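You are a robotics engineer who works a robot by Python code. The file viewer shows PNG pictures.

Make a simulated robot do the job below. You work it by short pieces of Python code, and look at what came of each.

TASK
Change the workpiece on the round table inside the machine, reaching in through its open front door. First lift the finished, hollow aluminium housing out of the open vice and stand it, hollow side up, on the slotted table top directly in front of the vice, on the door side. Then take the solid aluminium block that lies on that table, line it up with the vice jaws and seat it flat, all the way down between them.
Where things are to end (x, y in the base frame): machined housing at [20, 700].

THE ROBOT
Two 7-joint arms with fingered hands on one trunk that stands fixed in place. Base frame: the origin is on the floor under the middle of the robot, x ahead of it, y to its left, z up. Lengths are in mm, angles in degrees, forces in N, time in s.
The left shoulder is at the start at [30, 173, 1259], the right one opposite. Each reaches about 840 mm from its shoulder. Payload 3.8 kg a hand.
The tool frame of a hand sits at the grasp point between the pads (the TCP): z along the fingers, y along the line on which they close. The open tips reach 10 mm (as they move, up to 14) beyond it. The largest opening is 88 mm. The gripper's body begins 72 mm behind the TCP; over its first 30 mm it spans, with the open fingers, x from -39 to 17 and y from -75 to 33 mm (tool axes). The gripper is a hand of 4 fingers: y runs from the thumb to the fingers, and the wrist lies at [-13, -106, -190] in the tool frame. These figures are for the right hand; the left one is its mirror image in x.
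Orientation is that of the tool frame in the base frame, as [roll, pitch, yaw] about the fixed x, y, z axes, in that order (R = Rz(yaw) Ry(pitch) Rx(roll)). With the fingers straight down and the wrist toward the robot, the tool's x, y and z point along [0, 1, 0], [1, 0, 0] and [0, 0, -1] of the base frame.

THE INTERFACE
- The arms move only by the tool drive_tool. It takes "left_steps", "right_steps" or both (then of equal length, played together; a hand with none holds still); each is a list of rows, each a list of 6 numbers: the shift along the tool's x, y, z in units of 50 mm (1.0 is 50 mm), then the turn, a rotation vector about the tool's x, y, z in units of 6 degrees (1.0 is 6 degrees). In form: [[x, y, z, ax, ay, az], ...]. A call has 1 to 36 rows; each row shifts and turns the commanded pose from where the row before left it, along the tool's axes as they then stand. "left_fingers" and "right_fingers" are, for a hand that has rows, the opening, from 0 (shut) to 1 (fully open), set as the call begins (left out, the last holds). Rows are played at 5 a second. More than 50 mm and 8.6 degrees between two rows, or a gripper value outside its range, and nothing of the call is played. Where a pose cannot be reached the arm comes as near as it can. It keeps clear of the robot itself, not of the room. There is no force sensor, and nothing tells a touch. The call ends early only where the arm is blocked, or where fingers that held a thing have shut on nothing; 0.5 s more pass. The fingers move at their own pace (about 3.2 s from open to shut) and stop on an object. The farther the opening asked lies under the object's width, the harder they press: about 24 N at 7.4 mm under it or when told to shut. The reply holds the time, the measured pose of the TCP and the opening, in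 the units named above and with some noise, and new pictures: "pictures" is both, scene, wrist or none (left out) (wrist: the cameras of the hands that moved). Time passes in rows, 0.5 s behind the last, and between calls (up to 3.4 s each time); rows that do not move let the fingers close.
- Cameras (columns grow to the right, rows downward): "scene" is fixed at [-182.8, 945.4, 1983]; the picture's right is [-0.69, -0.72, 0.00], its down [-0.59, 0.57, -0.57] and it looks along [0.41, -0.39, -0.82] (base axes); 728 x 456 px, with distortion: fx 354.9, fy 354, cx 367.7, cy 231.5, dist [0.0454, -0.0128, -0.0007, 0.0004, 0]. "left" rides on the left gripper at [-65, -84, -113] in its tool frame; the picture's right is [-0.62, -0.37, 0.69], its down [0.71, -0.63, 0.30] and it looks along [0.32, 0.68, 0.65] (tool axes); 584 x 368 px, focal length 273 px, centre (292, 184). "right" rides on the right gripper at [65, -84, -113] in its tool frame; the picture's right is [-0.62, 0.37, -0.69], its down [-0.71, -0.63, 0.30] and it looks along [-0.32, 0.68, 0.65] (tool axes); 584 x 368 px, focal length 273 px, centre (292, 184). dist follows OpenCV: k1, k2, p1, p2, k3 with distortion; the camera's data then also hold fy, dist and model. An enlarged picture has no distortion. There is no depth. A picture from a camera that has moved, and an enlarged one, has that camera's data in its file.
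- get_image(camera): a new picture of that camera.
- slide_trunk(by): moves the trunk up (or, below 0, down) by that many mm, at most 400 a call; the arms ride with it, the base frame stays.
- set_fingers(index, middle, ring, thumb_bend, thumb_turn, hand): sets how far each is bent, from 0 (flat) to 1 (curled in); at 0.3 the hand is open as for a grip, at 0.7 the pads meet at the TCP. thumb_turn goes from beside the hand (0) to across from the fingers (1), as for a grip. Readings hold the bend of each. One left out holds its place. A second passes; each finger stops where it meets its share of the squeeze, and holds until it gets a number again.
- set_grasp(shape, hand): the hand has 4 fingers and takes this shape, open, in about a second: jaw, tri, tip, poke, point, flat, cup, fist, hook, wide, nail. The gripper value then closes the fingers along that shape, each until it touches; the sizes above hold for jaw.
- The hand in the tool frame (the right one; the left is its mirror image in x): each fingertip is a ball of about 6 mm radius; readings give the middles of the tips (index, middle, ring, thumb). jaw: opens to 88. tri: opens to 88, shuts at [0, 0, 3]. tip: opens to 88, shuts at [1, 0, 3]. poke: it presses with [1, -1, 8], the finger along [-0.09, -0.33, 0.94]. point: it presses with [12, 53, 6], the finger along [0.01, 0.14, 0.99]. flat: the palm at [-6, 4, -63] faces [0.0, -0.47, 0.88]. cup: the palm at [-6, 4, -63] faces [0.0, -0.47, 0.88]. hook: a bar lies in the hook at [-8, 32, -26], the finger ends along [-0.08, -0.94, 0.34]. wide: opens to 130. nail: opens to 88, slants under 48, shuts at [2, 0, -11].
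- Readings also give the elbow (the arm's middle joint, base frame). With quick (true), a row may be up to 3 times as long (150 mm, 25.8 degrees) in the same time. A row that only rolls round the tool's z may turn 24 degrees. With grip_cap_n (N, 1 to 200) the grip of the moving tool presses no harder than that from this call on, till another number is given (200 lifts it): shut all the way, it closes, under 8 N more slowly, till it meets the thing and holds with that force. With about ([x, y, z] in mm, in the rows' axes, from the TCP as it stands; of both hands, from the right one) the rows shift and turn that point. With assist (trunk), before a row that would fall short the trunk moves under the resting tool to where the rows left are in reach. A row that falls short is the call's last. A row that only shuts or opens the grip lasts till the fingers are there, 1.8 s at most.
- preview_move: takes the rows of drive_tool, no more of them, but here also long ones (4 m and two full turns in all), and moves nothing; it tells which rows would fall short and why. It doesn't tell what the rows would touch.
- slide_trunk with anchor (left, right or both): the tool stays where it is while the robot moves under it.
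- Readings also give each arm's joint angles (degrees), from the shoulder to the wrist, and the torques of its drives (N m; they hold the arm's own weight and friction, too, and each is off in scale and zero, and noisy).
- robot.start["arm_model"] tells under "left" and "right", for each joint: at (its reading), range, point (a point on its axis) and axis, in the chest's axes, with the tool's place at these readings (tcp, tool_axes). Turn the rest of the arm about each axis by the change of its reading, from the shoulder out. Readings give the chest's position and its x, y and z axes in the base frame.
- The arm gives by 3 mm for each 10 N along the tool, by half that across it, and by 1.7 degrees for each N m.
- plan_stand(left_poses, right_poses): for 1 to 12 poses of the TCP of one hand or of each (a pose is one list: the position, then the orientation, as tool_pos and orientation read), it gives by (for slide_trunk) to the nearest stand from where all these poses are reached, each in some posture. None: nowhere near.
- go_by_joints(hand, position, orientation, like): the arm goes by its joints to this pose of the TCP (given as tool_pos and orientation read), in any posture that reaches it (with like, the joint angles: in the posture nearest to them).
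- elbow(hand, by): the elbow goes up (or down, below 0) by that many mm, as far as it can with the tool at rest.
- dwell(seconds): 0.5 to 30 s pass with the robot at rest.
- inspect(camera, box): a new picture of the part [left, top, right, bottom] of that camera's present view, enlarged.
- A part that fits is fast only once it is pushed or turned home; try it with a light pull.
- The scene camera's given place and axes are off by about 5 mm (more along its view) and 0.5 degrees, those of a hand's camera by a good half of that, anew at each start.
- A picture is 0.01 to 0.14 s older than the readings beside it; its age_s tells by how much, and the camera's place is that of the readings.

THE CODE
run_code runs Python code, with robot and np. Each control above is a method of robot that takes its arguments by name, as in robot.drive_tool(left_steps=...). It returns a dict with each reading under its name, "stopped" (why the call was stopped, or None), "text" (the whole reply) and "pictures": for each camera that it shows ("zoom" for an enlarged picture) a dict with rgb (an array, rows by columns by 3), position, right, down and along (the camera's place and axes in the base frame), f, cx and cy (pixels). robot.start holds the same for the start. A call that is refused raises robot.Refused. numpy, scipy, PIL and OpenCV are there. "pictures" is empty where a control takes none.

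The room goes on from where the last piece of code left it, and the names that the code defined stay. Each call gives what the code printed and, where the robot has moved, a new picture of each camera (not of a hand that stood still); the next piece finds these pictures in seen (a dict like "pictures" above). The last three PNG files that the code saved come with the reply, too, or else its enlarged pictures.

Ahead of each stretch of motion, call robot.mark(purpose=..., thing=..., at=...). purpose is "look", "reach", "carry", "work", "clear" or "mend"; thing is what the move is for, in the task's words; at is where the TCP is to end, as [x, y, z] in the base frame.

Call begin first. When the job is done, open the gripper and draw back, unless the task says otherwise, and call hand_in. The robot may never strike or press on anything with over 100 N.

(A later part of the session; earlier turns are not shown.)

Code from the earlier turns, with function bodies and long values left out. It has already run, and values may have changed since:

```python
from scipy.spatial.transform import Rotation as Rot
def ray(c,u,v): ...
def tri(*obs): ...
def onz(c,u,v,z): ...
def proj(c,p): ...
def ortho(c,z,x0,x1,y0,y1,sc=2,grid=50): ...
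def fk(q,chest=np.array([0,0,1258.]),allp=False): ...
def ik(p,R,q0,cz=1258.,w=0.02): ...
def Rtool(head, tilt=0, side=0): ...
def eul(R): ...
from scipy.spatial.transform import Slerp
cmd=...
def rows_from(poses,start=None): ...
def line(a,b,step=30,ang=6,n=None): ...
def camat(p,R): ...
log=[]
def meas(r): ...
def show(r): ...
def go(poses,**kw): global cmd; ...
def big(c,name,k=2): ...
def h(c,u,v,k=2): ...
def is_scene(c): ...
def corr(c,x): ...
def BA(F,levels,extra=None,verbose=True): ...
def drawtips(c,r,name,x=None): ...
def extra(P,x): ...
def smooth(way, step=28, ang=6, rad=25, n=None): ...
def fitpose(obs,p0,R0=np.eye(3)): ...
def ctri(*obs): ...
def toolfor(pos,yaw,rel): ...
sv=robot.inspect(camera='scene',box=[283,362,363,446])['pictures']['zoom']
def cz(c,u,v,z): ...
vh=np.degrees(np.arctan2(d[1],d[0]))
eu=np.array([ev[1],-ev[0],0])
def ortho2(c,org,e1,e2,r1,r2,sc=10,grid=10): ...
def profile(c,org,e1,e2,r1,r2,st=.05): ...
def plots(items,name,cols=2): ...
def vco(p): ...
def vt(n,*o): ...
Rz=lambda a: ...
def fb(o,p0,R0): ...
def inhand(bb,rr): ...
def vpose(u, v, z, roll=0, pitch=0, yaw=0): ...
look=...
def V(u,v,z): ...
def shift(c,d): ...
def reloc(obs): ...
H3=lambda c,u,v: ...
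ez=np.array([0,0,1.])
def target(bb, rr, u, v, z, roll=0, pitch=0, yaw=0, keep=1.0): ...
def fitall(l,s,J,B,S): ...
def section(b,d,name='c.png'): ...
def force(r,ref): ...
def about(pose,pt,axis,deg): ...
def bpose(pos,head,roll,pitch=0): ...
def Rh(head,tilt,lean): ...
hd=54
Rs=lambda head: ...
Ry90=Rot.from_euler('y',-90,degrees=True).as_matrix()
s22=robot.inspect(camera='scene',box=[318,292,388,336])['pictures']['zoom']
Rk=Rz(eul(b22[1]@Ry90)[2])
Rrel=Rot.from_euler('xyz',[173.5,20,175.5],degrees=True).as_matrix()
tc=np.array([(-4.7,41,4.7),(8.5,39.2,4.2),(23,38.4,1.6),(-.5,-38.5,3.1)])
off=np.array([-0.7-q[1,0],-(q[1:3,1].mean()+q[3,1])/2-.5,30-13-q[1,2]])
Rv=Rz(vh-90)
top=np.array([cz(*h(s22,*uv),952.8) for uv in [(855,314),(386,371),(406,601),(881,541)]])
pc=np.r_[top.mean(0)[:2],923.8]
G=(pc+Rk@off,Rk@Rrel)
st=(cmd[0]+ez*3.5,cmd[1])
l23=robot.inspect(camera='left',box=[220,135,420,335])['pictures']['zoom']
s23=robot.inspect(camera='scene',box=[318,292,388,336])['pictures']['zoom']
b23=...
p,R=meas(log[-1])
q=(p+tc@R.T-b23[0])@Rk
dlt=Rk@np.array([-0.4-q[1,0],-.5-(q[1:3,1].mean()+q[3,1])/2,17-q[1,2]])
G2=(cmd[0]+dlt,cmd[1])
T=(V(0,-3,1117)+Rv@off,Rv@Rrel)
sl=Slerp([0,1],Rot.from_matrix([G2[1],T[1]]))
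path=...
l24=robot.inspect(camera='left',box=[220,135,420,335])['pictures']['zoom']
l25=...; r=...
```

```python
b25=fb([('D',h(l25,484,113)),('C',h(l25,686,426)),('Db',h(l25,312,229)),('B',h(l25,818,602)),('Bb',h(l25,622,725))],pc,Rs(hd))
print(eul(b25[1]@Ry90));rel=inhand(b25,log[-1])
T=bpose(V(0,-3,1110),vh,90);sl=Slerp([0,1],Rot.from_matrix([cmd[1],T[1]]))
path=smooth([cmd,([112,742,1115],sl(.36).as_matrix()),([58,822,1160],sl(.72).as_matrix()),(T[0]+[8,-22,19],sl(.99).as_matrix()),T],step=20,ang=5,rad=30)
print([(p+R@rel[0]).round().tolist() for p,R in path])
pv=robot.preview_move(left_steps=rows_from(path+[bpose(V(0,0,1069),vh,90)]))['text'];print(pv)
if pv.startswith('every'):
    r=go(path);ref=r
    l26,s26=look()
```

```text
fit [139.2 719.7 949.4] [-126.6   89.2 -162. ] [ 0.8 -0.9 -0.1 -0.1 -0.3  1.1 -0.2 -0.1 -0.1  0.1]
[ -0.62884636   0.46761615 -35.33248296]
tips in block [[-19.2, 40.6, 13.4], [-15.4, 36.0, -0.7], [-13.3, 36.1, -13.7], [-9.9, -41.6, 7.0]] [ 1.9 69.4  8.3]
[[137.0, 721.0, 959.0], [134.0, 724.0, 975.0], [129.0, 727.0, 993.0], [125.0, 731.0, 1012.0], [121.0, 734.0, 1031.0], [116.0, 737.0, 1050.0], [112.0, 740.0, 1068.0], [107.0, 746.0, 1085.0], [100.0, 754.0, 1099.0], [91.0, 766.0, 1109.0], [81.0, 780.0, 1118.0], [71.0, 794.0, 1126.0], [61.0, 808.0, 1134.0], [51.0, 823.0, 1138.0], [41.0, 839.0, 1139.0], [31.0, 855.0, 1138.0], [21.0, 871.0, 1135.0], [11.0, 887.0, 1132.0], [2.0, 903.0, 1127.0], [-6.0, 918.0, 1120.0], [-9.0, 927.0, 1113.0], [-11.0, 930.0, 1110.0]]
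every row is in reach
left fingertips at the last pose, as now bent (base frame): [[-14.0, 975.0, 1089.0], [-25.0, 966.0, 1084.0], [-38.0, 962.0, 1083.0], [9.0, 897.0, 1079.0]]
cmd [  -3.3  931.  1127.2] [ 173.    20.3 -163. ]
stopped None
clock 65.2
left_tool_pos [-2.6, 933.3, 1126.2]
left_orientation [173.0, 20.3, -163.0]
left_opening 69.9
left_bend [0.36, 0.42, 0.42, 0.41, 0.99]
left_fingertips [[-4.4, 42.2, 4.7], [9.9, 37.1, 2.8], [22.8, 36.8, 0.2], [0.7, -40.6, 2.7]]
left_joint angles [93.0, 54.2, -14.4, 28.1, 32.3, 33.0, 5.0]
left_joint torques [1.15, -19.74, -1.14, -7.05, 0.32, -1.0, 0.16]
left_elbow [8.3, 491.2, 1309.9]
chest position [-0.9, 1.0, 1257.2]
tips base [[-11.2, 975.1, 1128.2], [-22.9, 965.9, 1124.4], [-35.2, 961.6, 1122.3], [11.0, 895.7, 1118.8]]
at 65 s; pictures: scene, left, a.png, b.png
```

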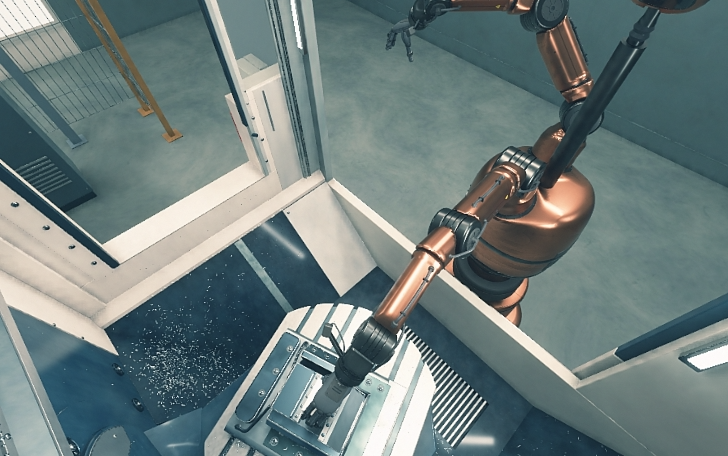

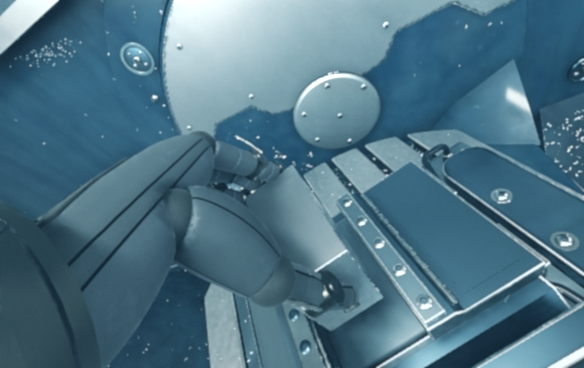

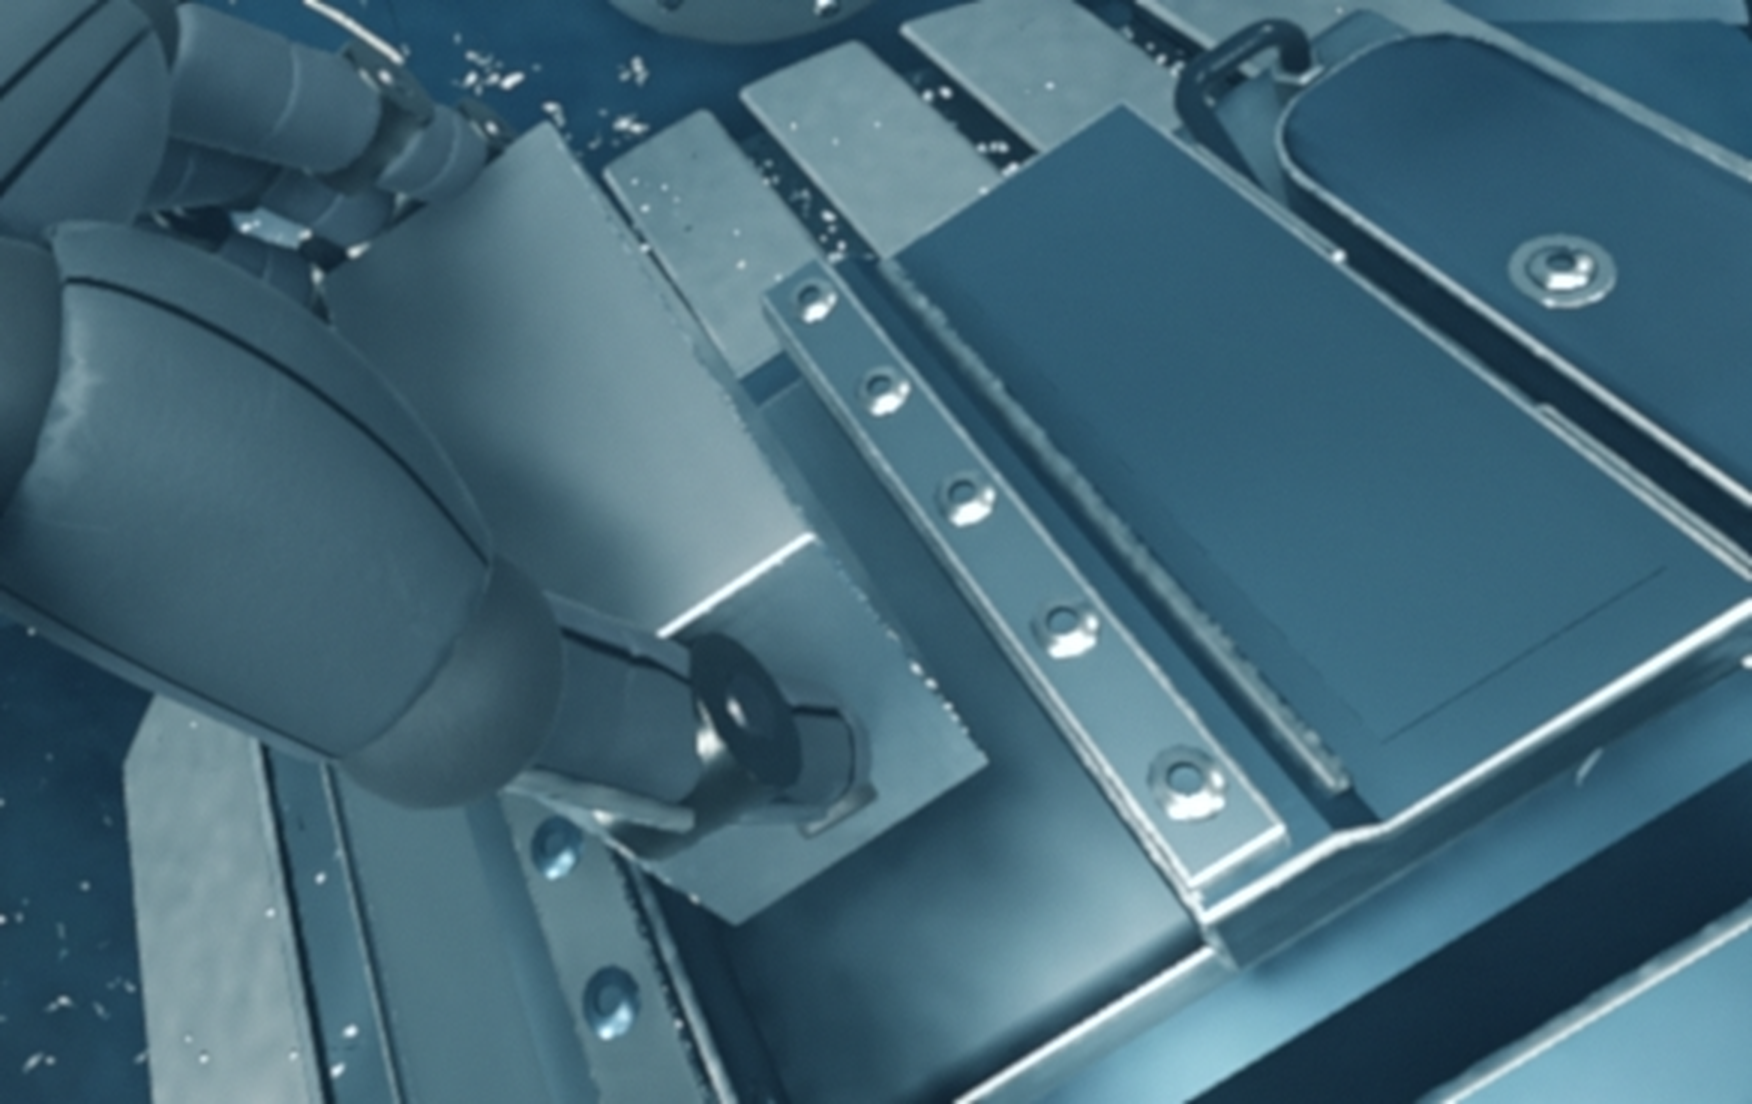

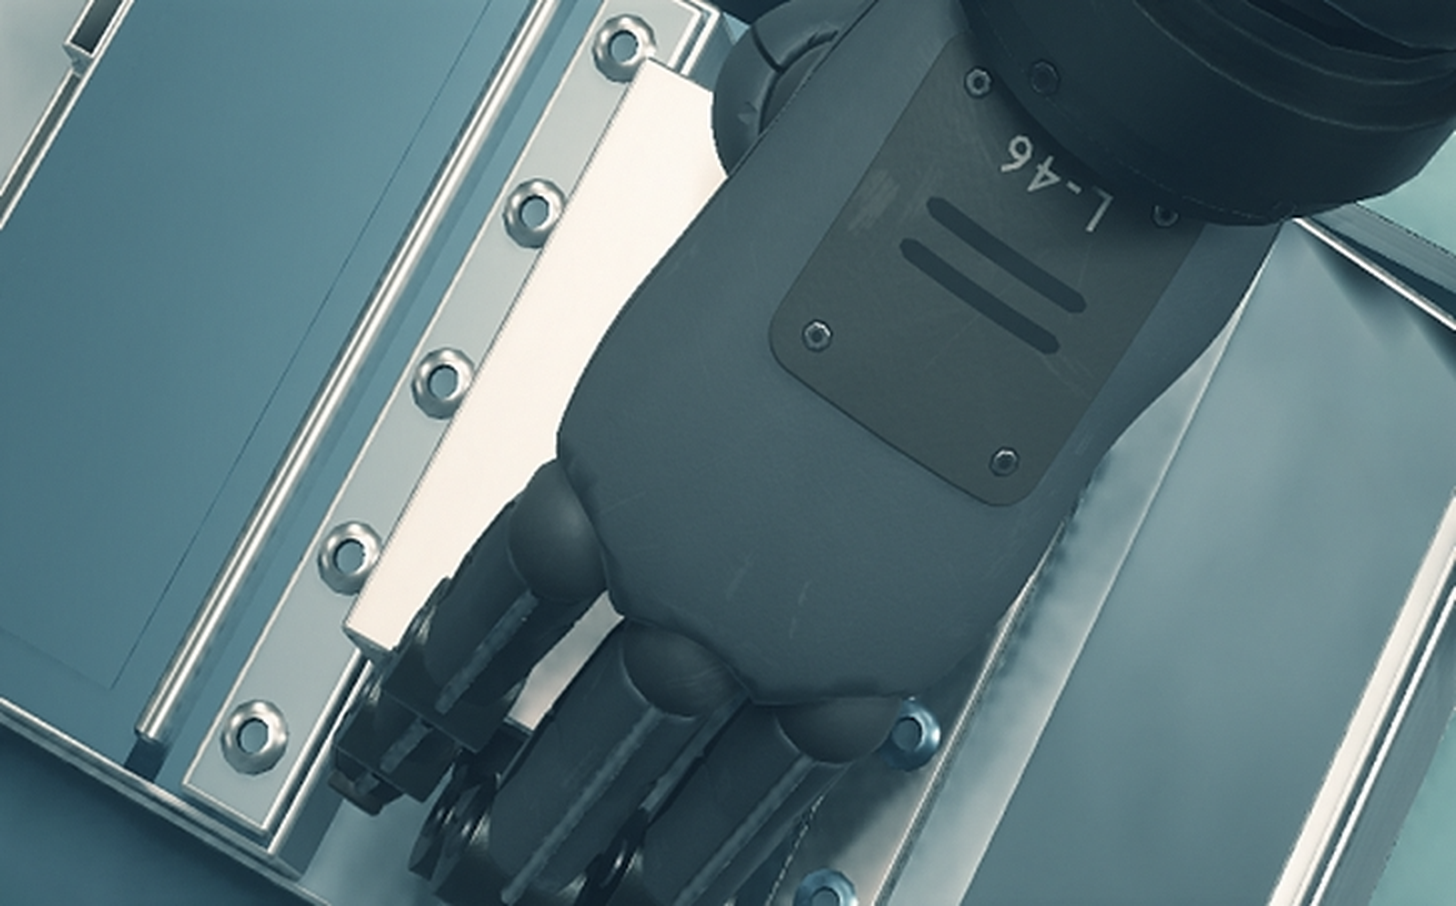

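```python
def fitstand(l,s,J,B,S):
    d=reloc([(k,H3(l,*uv)) for k,uv in J.items()]);c=shift(l,d)
    b=fb([(k,H3(c,*uv)) for k,uv in B.items()]+[(k,h(s,*uv)) for k,uv in S.items()],V(0,0,1100),Rs(vh))
    print('block',vco(b[0]).tolist(),'pitch,roll,yaw',(eul(b[1]@Ry90)-[0,0,vh-90]).round(2))
    return b,d
b26,d26=fitstand(l26,s26,{'p1':(1184,779),'p2':(1062,620),'p3':(962,492),'p4':(880,385),'p5':(811,297),'m2':(603,1000),'m3':(550,847),'sc':(1189,883),'sc2':(1283,825),'st':(1204,918),'in':(1339,835),'cv3':(1562,259)},
 {'D':(549,121),'C':(814,536),'Db':(326,276),'B':(989,763),'Bb':(734,926)},{'D':(343,622),'C':(648,57)})
e=eul(b26[1]@Ry90)-[0,0,vh-90]
if np.abs(e).max()<3 and abs(vco(b26[0])[0])<5:
    rel=inhand(b26,log[-1]);p,R=meas(log[-1])
    t=bpose(V(0,0,1075),vh,90);t=(t[0]+(cmd[0]-p)*[.7,.7,0],t[1])
    r=go(smooth([cmd,t],n=7));force(r,ref)
    l27,s27=look()
```

```text
reloc [ 1.13 -0.95  0.85  0.12  0.16  0.03] [-0.2 -0.7 -0.3 -1.1 -0.3 -0.9 -0.5 -0.9 -0.8 -1.8  1.5  0.5  0.8 -0.8
  0.5  0.4 -0.9  0.6  1.1  1.4 -0.6  1.5 -0.8  0.9]
fit [  -9.7  931.7 1112.3] [51.1 89.2 71. ] [ 0.1 -1.   0.1  1.6 -2.   0.8  0.9  0.5  0.1  0.5 -2.2  1.6  0.1 -0.8]
block [1.4, -1.8, 1112.3] pitch,roll,yaw [ 0.59 -0.47 -0.23]
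tips in block [[-15.3, 41.5, 13.5], [-11.7, 36.8, -0.7], [-9.7, 36.9, -13.7], [-6.8, -40.8, 7.3]] [ 1.4 70.   7.3]
cmd [  -4.9  933.1 1088.8] [ 173.6   19.9 -162.5]
stopped None
clock 67.2
left_tool_pos [-5.5, 932.0, 1089.3]
left_orientation [173.3, 19.8, -162.7]
left_opening 70.8
left_bend [0.35, 0.42, 0.42, 0.41, 1.0]
left_fingertips [[-4.3, 42.8, 3.8], [8.6, 37.3, 2.6], [22.8, 36.8, 0.2], [1.2, -39.8, 2.5]]
left_joint angles [93.3, 58.3, -13.7, 26.6, 32.5, 30.7, 4.2]
left_joint torques [0.52, -20.45, -0.7, -6.99, 0.36, -1.01, 0.1]
left_elbow [3.4, 496.9, 1286.4]
chest position [-0.9, 0.8, 1257.2]
tips base [[-14.8, 974.1, 1091.9], [-24.9, 965.1, 1088.1], [-38.2, 960.1, 1085.4], [7.4, 894.9, 1082.2]]
ext force u,v,z [-0.5  0.5 -0.5]
at 67 s; pictures: scene, left, a.png, b.png
```

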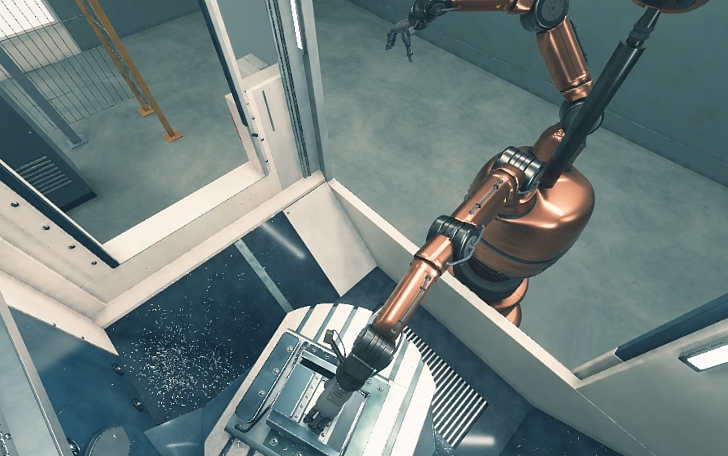

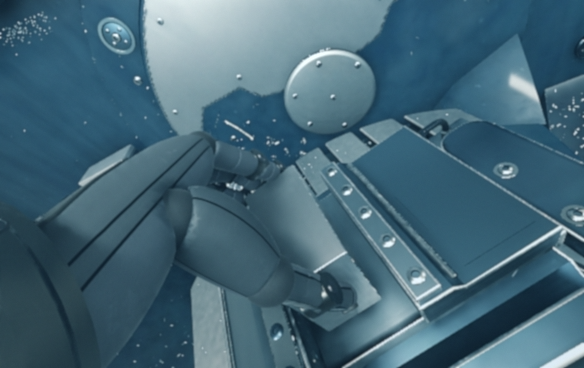

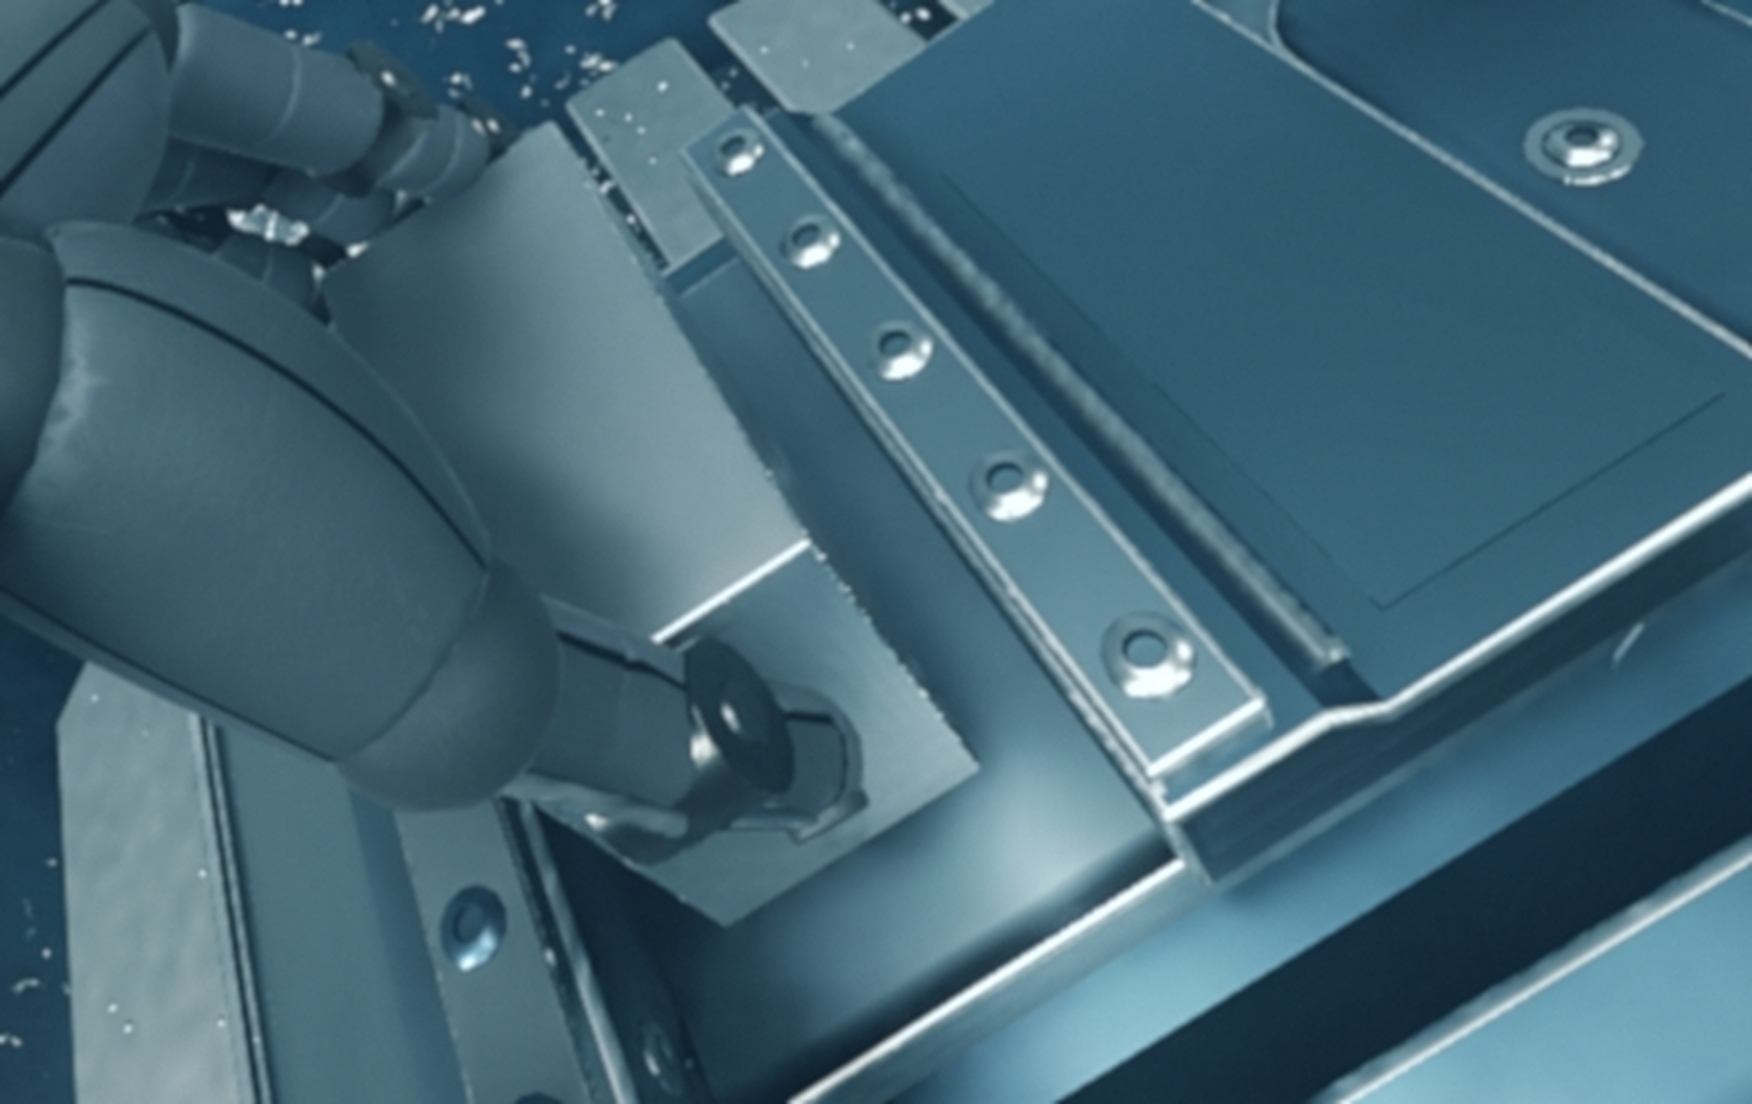

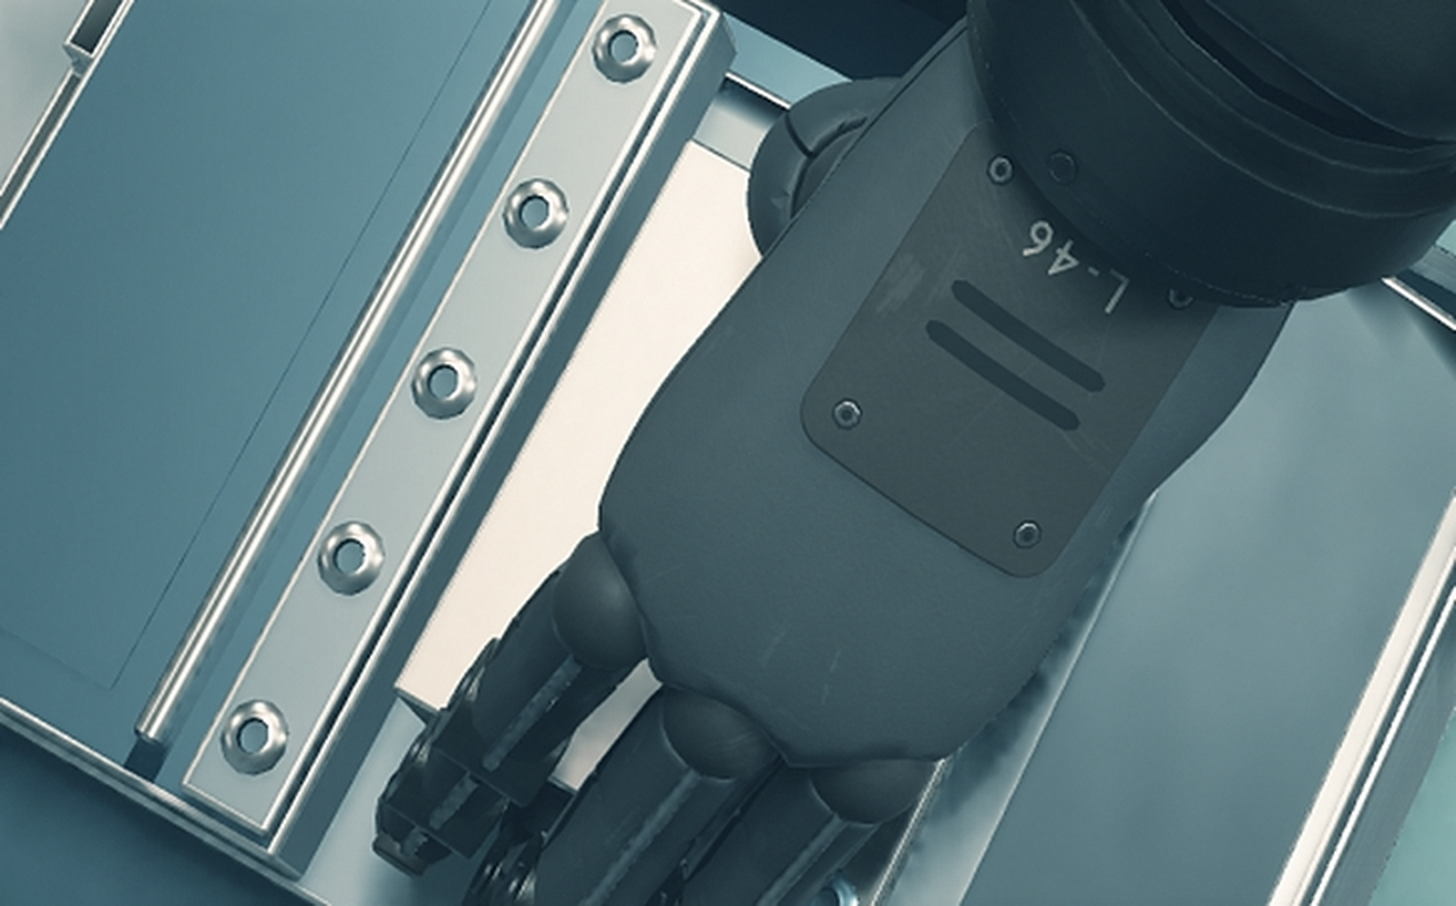

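```python
def fz(r,ref):
    q=np.array(r['left_joint angles']);p0,R0=fk(q);J=np.zeros((3,7))
    for i in range(7):
        dq=q.copy();dq[i]+=.01;J[:,i]=(fk(dq)[0]-p0)/np.radians(.01)/1000
    dt=np.array(r['left_joint torques'])-np.array(ref['left_joint torques']);w=np.array([1,1,1.5,1.5,4,4,4])
    return np.linalg.lstsq(J.T*w[:,None],-dt*w,rcond=None)[0][2]
b27,d27=fitstand(l27,s27,{'p1':(1143,649),'p2':(1004,478),'p3':(897,344),'p4':(808,236),'p5':(736,147),'m2':(466,921),'sc':(1150,776),'sc2':(1259,701),'st':(1168,817),'in':(1323,716),'cv3':(1583,135)},
 {'D':(551,122),'C':(808,542),'Db':(326,276),'B':(981,768),'Bb':(726,928)},{'D':(395,684),'C':(693,140)})
for z in (1036,1039,1042,1045): print(z,vco(cz(*h(sv,820,242),z)).tolist(),vco(cz(*H3(shift(l27,d27),1000,974),z)).tolist())
ref=log[-1];ye=eul(b27[1]@Ry90)[2]-(vh-90)
r=go(line(cmd,(cmd[0]-ez*7+eu*.5,Rz(-ye)@cmd[1]),n=3));force(r,ref)
if fz(r,ref)<4: r=go(line(cmd,(cmd[0]-ez*4,cmd[1]),n=2));force(r,ref)
l28,s28=look()
```

```text
reloc [ 1.5  -0.42  2.07  0.06  0.16  0.23] [-0.3 -0.2  0.  -1.  -0.8 -0.6 -0.4 -0.8 -0.5 -1.1  1.4  1.1 -0.4 -1.3
 -0.7  0.5  0.5  0.7  1.1  1.1 -0.6  1.3]
fit [ -12.3  932.2 1074.8] [145.4  89.6 164.8] [ 0.4 -0.5 -0.2  1.4 -1.3  0.3  0.9  0.6 -0.3 -0.2 -1.2  1.6 -0.2 -1.2]
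block [-0.9, -0.4, 1074.8] pitch,roll,yaw [ 0.21  0.3  -0.78]
1036 [4.0, -51.9, 1036.0] [5.1, -50.9, 1036.0]
1039 [3.5, -51.5, 1039.0] [5.4, -51.8, 1039.0]
1042 [3.0, -51.1, 1042.0] [5.7, -52.7, 1042.0]
1045 [2.4, -50.7, 1045.0] [6.1, -53.4, 1045.0]
cmd [  -4.4  933.3 1081.8] [ 173.6   19.9 -161.8]
stopped None
clock 68.1
left_tool_pos [-5.2, 932.7, 1084.2]
left_orientation [173.4, 19.9, -161.7]
left_opening 70.6
left_bend [0.35, 0.42, 0.42, 0.41, 0.99]
left_fingertips [[-4.3, 42.8, 3.8], [10.5, 37.7, 3.0], [23.3, 36.9, 0.6], [0.1, -40.4, 3.4]]
left_joint angles [92.9, 58.9, -14.8, 26.0, 32.1, 30.4, 6.2]
left_joint torques [-0.23, -17.39, -0.72, -5.63, 0.22, -0.58, 0.11]
left_elbow [6.2, 494.0, 1287.0]
chest position [-0.9, 0.3, 1258.5]
tips base [[-15.2, 974.6, 1086.7], [-26.9, 965.3, 1081.9], [-38.7, 960.3, 1079.7], [9.8, 895.8, 1076.6]]
ext force u,v,z [-0.9 -0.7  4.1]
at 68 s; pictures: scene, left, a.png, b.png
```

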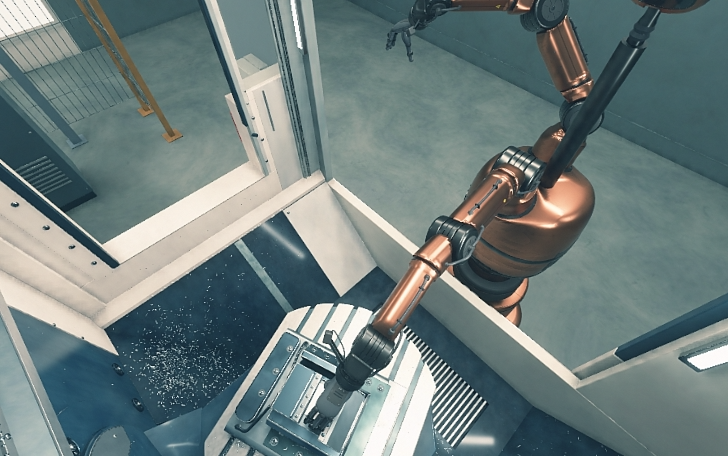

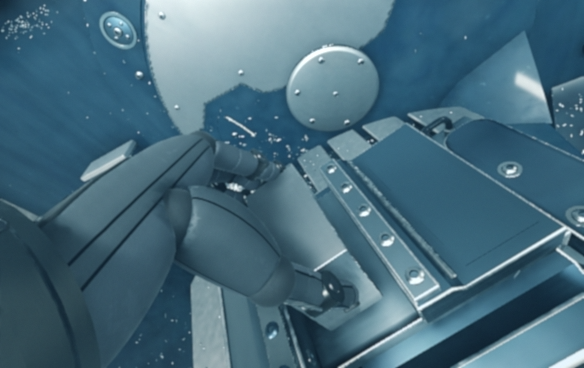

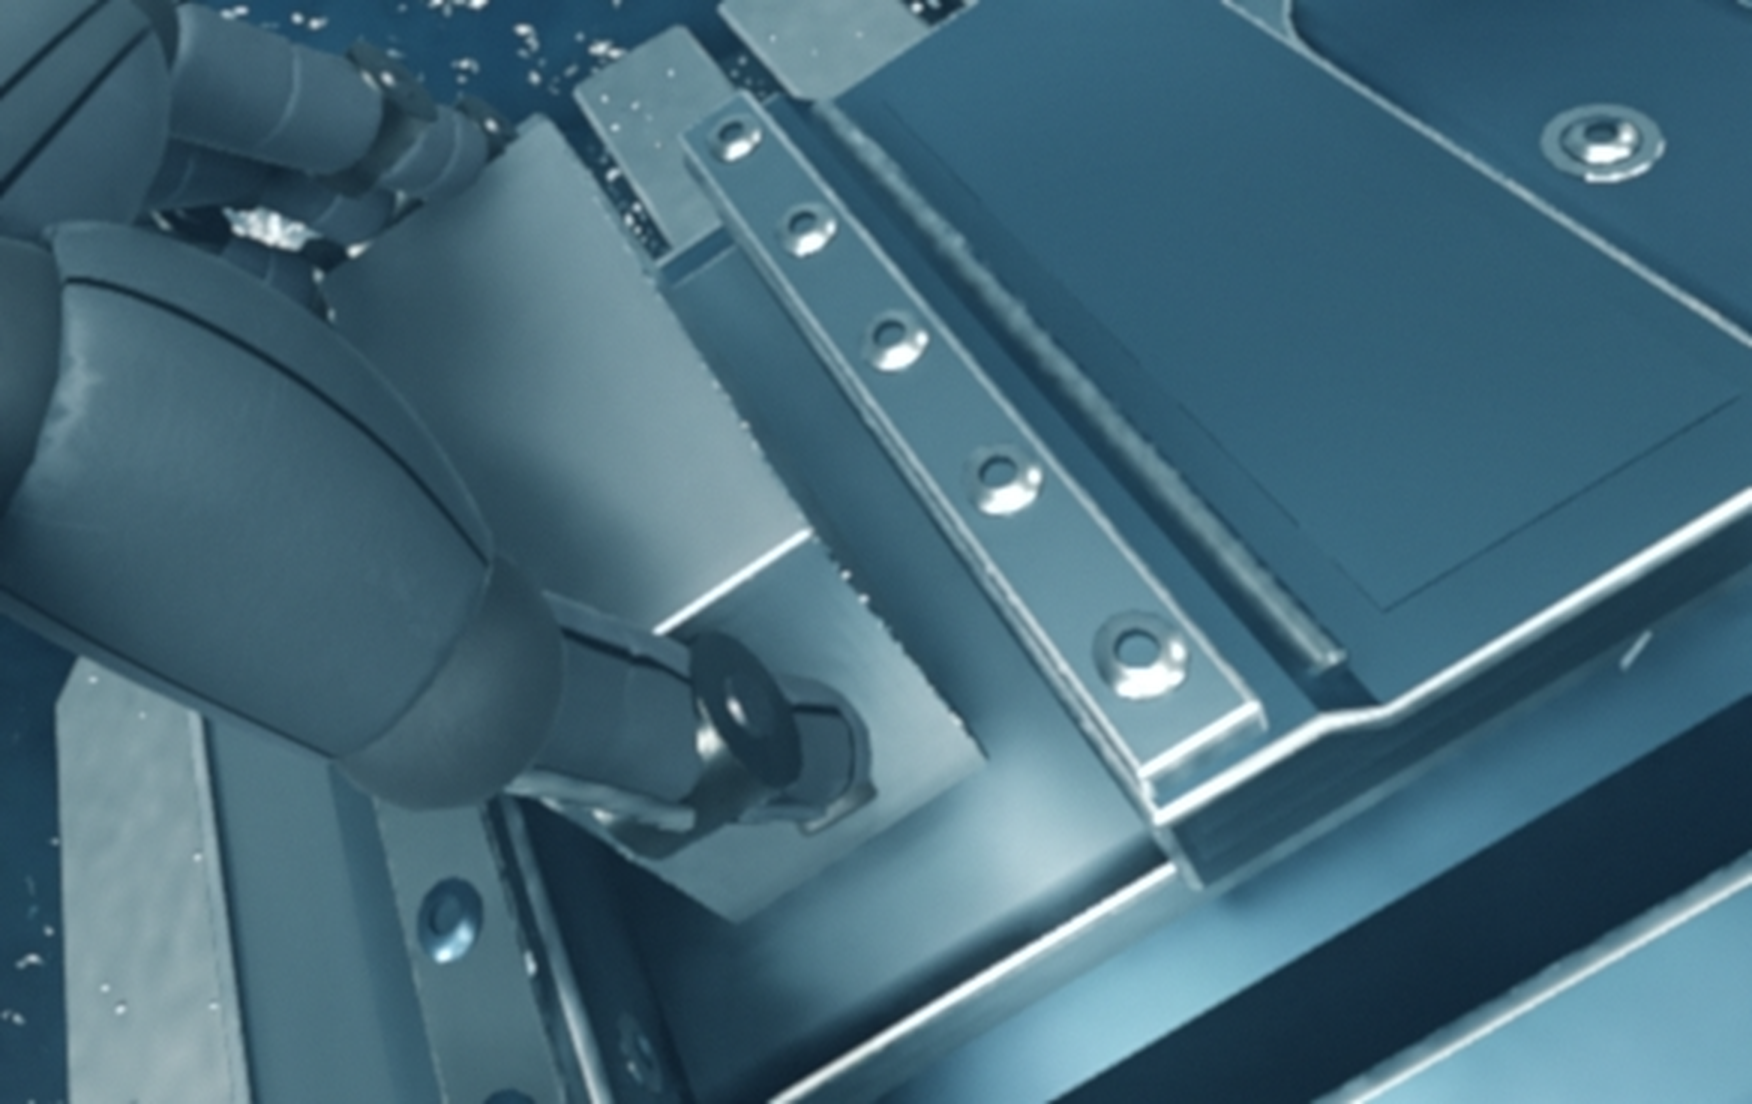

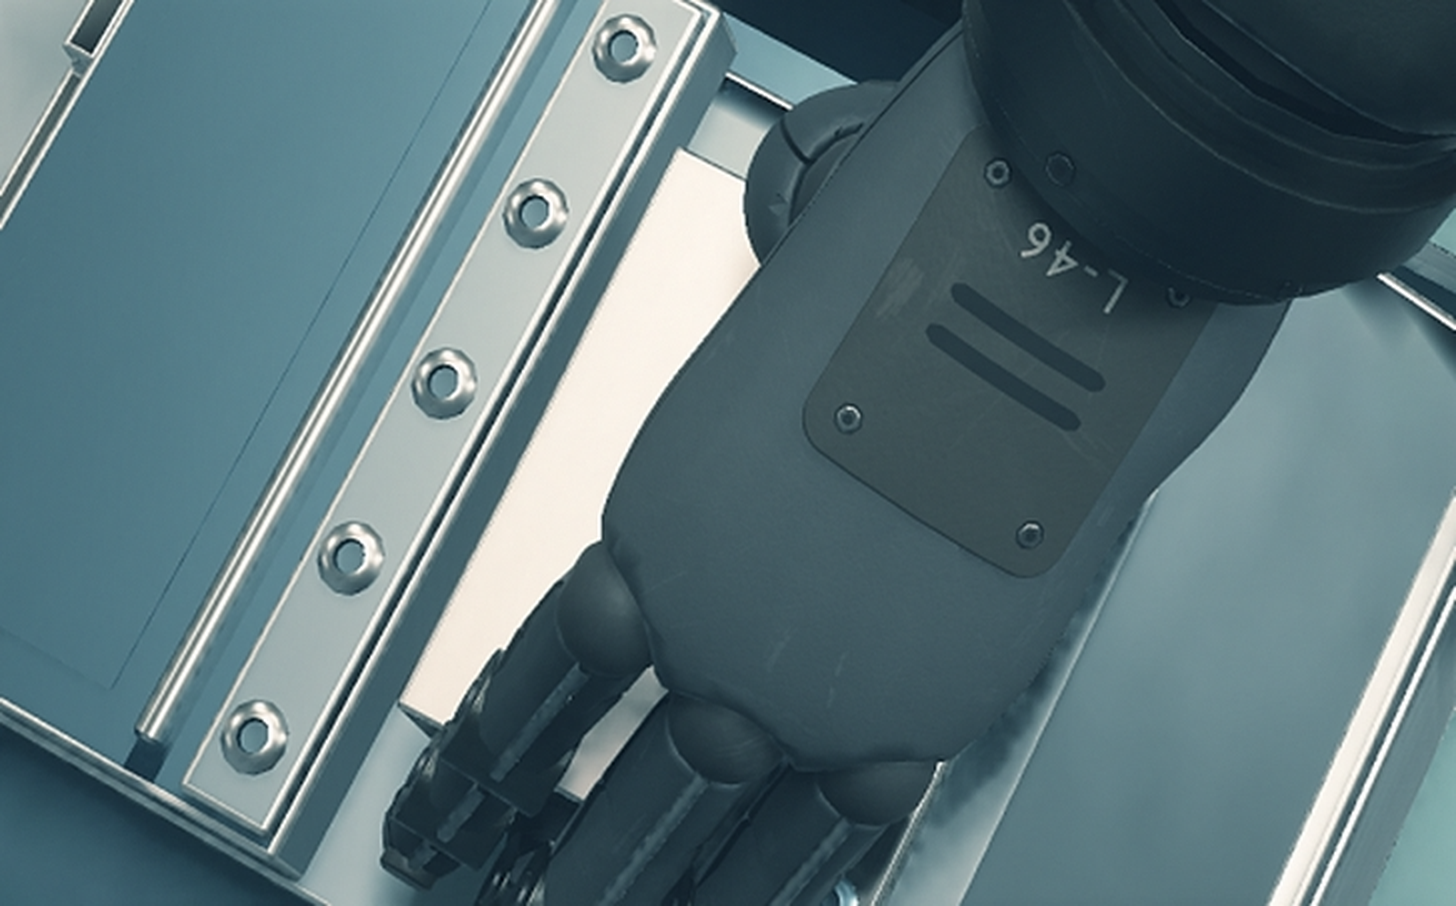

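```python
end=([70,640,1260],Rh(85,6,8));sl=Slerp([0,1],Rot.from_matrix([cmd[1],end[1]]))
st=(cmd[0]+ez*1.5,cmd[1])
path=smooth([st,(st[0]+ez*58,cmd[1]),(st[0]+[12,-60,90],sl(.15).as_matrix()),end],step=30,rad=14)
print([vco(p).tolist() for p,_ in path[:5]])
pv=robot.preview_move(left_steps=rows_from([st]+path))['text'];print(pv)
if pv.startswith('every'):
    robot.mark(purpose='clear',thing='solid aluminium block',at=end[0])
    r=go([st]*3,left_fingers=1.0)
    if r['left_opening']>78: r=go(path)
sf=robot.inspect(camera='scene',box=[295,375,350,425])['pictures']['zoom'];big(sf,'a.png')
sg=robot.inspect(camera='scene',box=[325,290,415,370])['pictures']['zoom'];big(sg,'b.png')
uv=proj(robot.get_image(camera='left')['pictures']['left'],V(0,0,1075));print(uv)
lf=robot.inspect(camera='left',box=[int(uv[0]-55),int(uv[1]-45),int(uv[0]+65),int(uv[1]+40)])['pictures']['zoom'];big(lf,'c.png')
```

```text
[[6.9, -2.1, 1096.5], [6.9, -2.1, 1121.2], [5.6, -10.6, 1145.2], [1.7, -35.6, 1159.1], [-2.1, -61.3, 1172.2]]
every row is in reach
left fingertips at the last pose, as now bent (base frame): [[77.0, 683.0, 1261.0], [63.0, 678.0, 1259.0], [50.0, 679.0, 1259.0], [67.0, 600.0, 1252.0]]
cmd [  -4.4  933.3 1083.3] [ 173.6   19.9 -161.8]
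stopped None
clock 69.1
left_tool_pos [-5.1, 934.0, 1084.8]
left_orientation [173.4, 19.7, -161.8]
left_opening 81.5
left_bend [0.3, 0.3, 0.3, 0.34, 0.97]
left_fingertips [[-4.6, 49.4, 1.8], [9.8, 49.7, 4.2], [23.4, 49.6, 1.5], [0.5, -52.4, 0.9]]
left_joint angles [92.9, 59.3, -15.0, 25.5, 32.0, 30.6, 6.4]
left_joint torques [0.57, -17.79, -0.71, -5.32, 0.19, -0.65, 0.04]
left_elbow [5.6, 496.9, 1285.5]
chest position [-0.8, 0.5, 1258.4]
tips base [[-17.6, 981.8, 1090.0], [-29.9, 978.3, 1082.9], [-42.8, 973.6, 1080.9], [12.9, 885.2, 1078.1]]
cmd [  70.  640. 1260.] [174.   8. 175.]
stopped None
clock 72.7
left_tool_pos [69.9, 641.9, 1258.5]
left_orientation [173.9, 8.0, 175.2]
left_opening 79.3
left_bend [0.31, 0.3, 0.3, 0.36, 0.97]
left_fingertips [[-4.6, 49.4, 1.8], [9.8, 49.7, 4.2], [23.4, 49.6, 1.5], [0.5, -50.0, 1.2]]
left_joint angles [100.2, -12.0, 7.1, 116.3, 45.5, 17.9, -42.3]
left_joint torques [0.46, -6.98, -0.15, -5.25, 0.16, -0.3, 0.09]
left_elbow [39.1, 254.6, 1573.7]
chest position [-0.8, 0.5, 1258.4]
tips base [[78.1, 690.7, 1262.6], [64.2, 692.4, 1258.2], [50.4, 693.2, 1259.0], [66.2, 592.5, 1252.0]]
[273.2109091  191.75296071]
at 74 s; pictures: scene, left, a.png, b.png, c.png
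```

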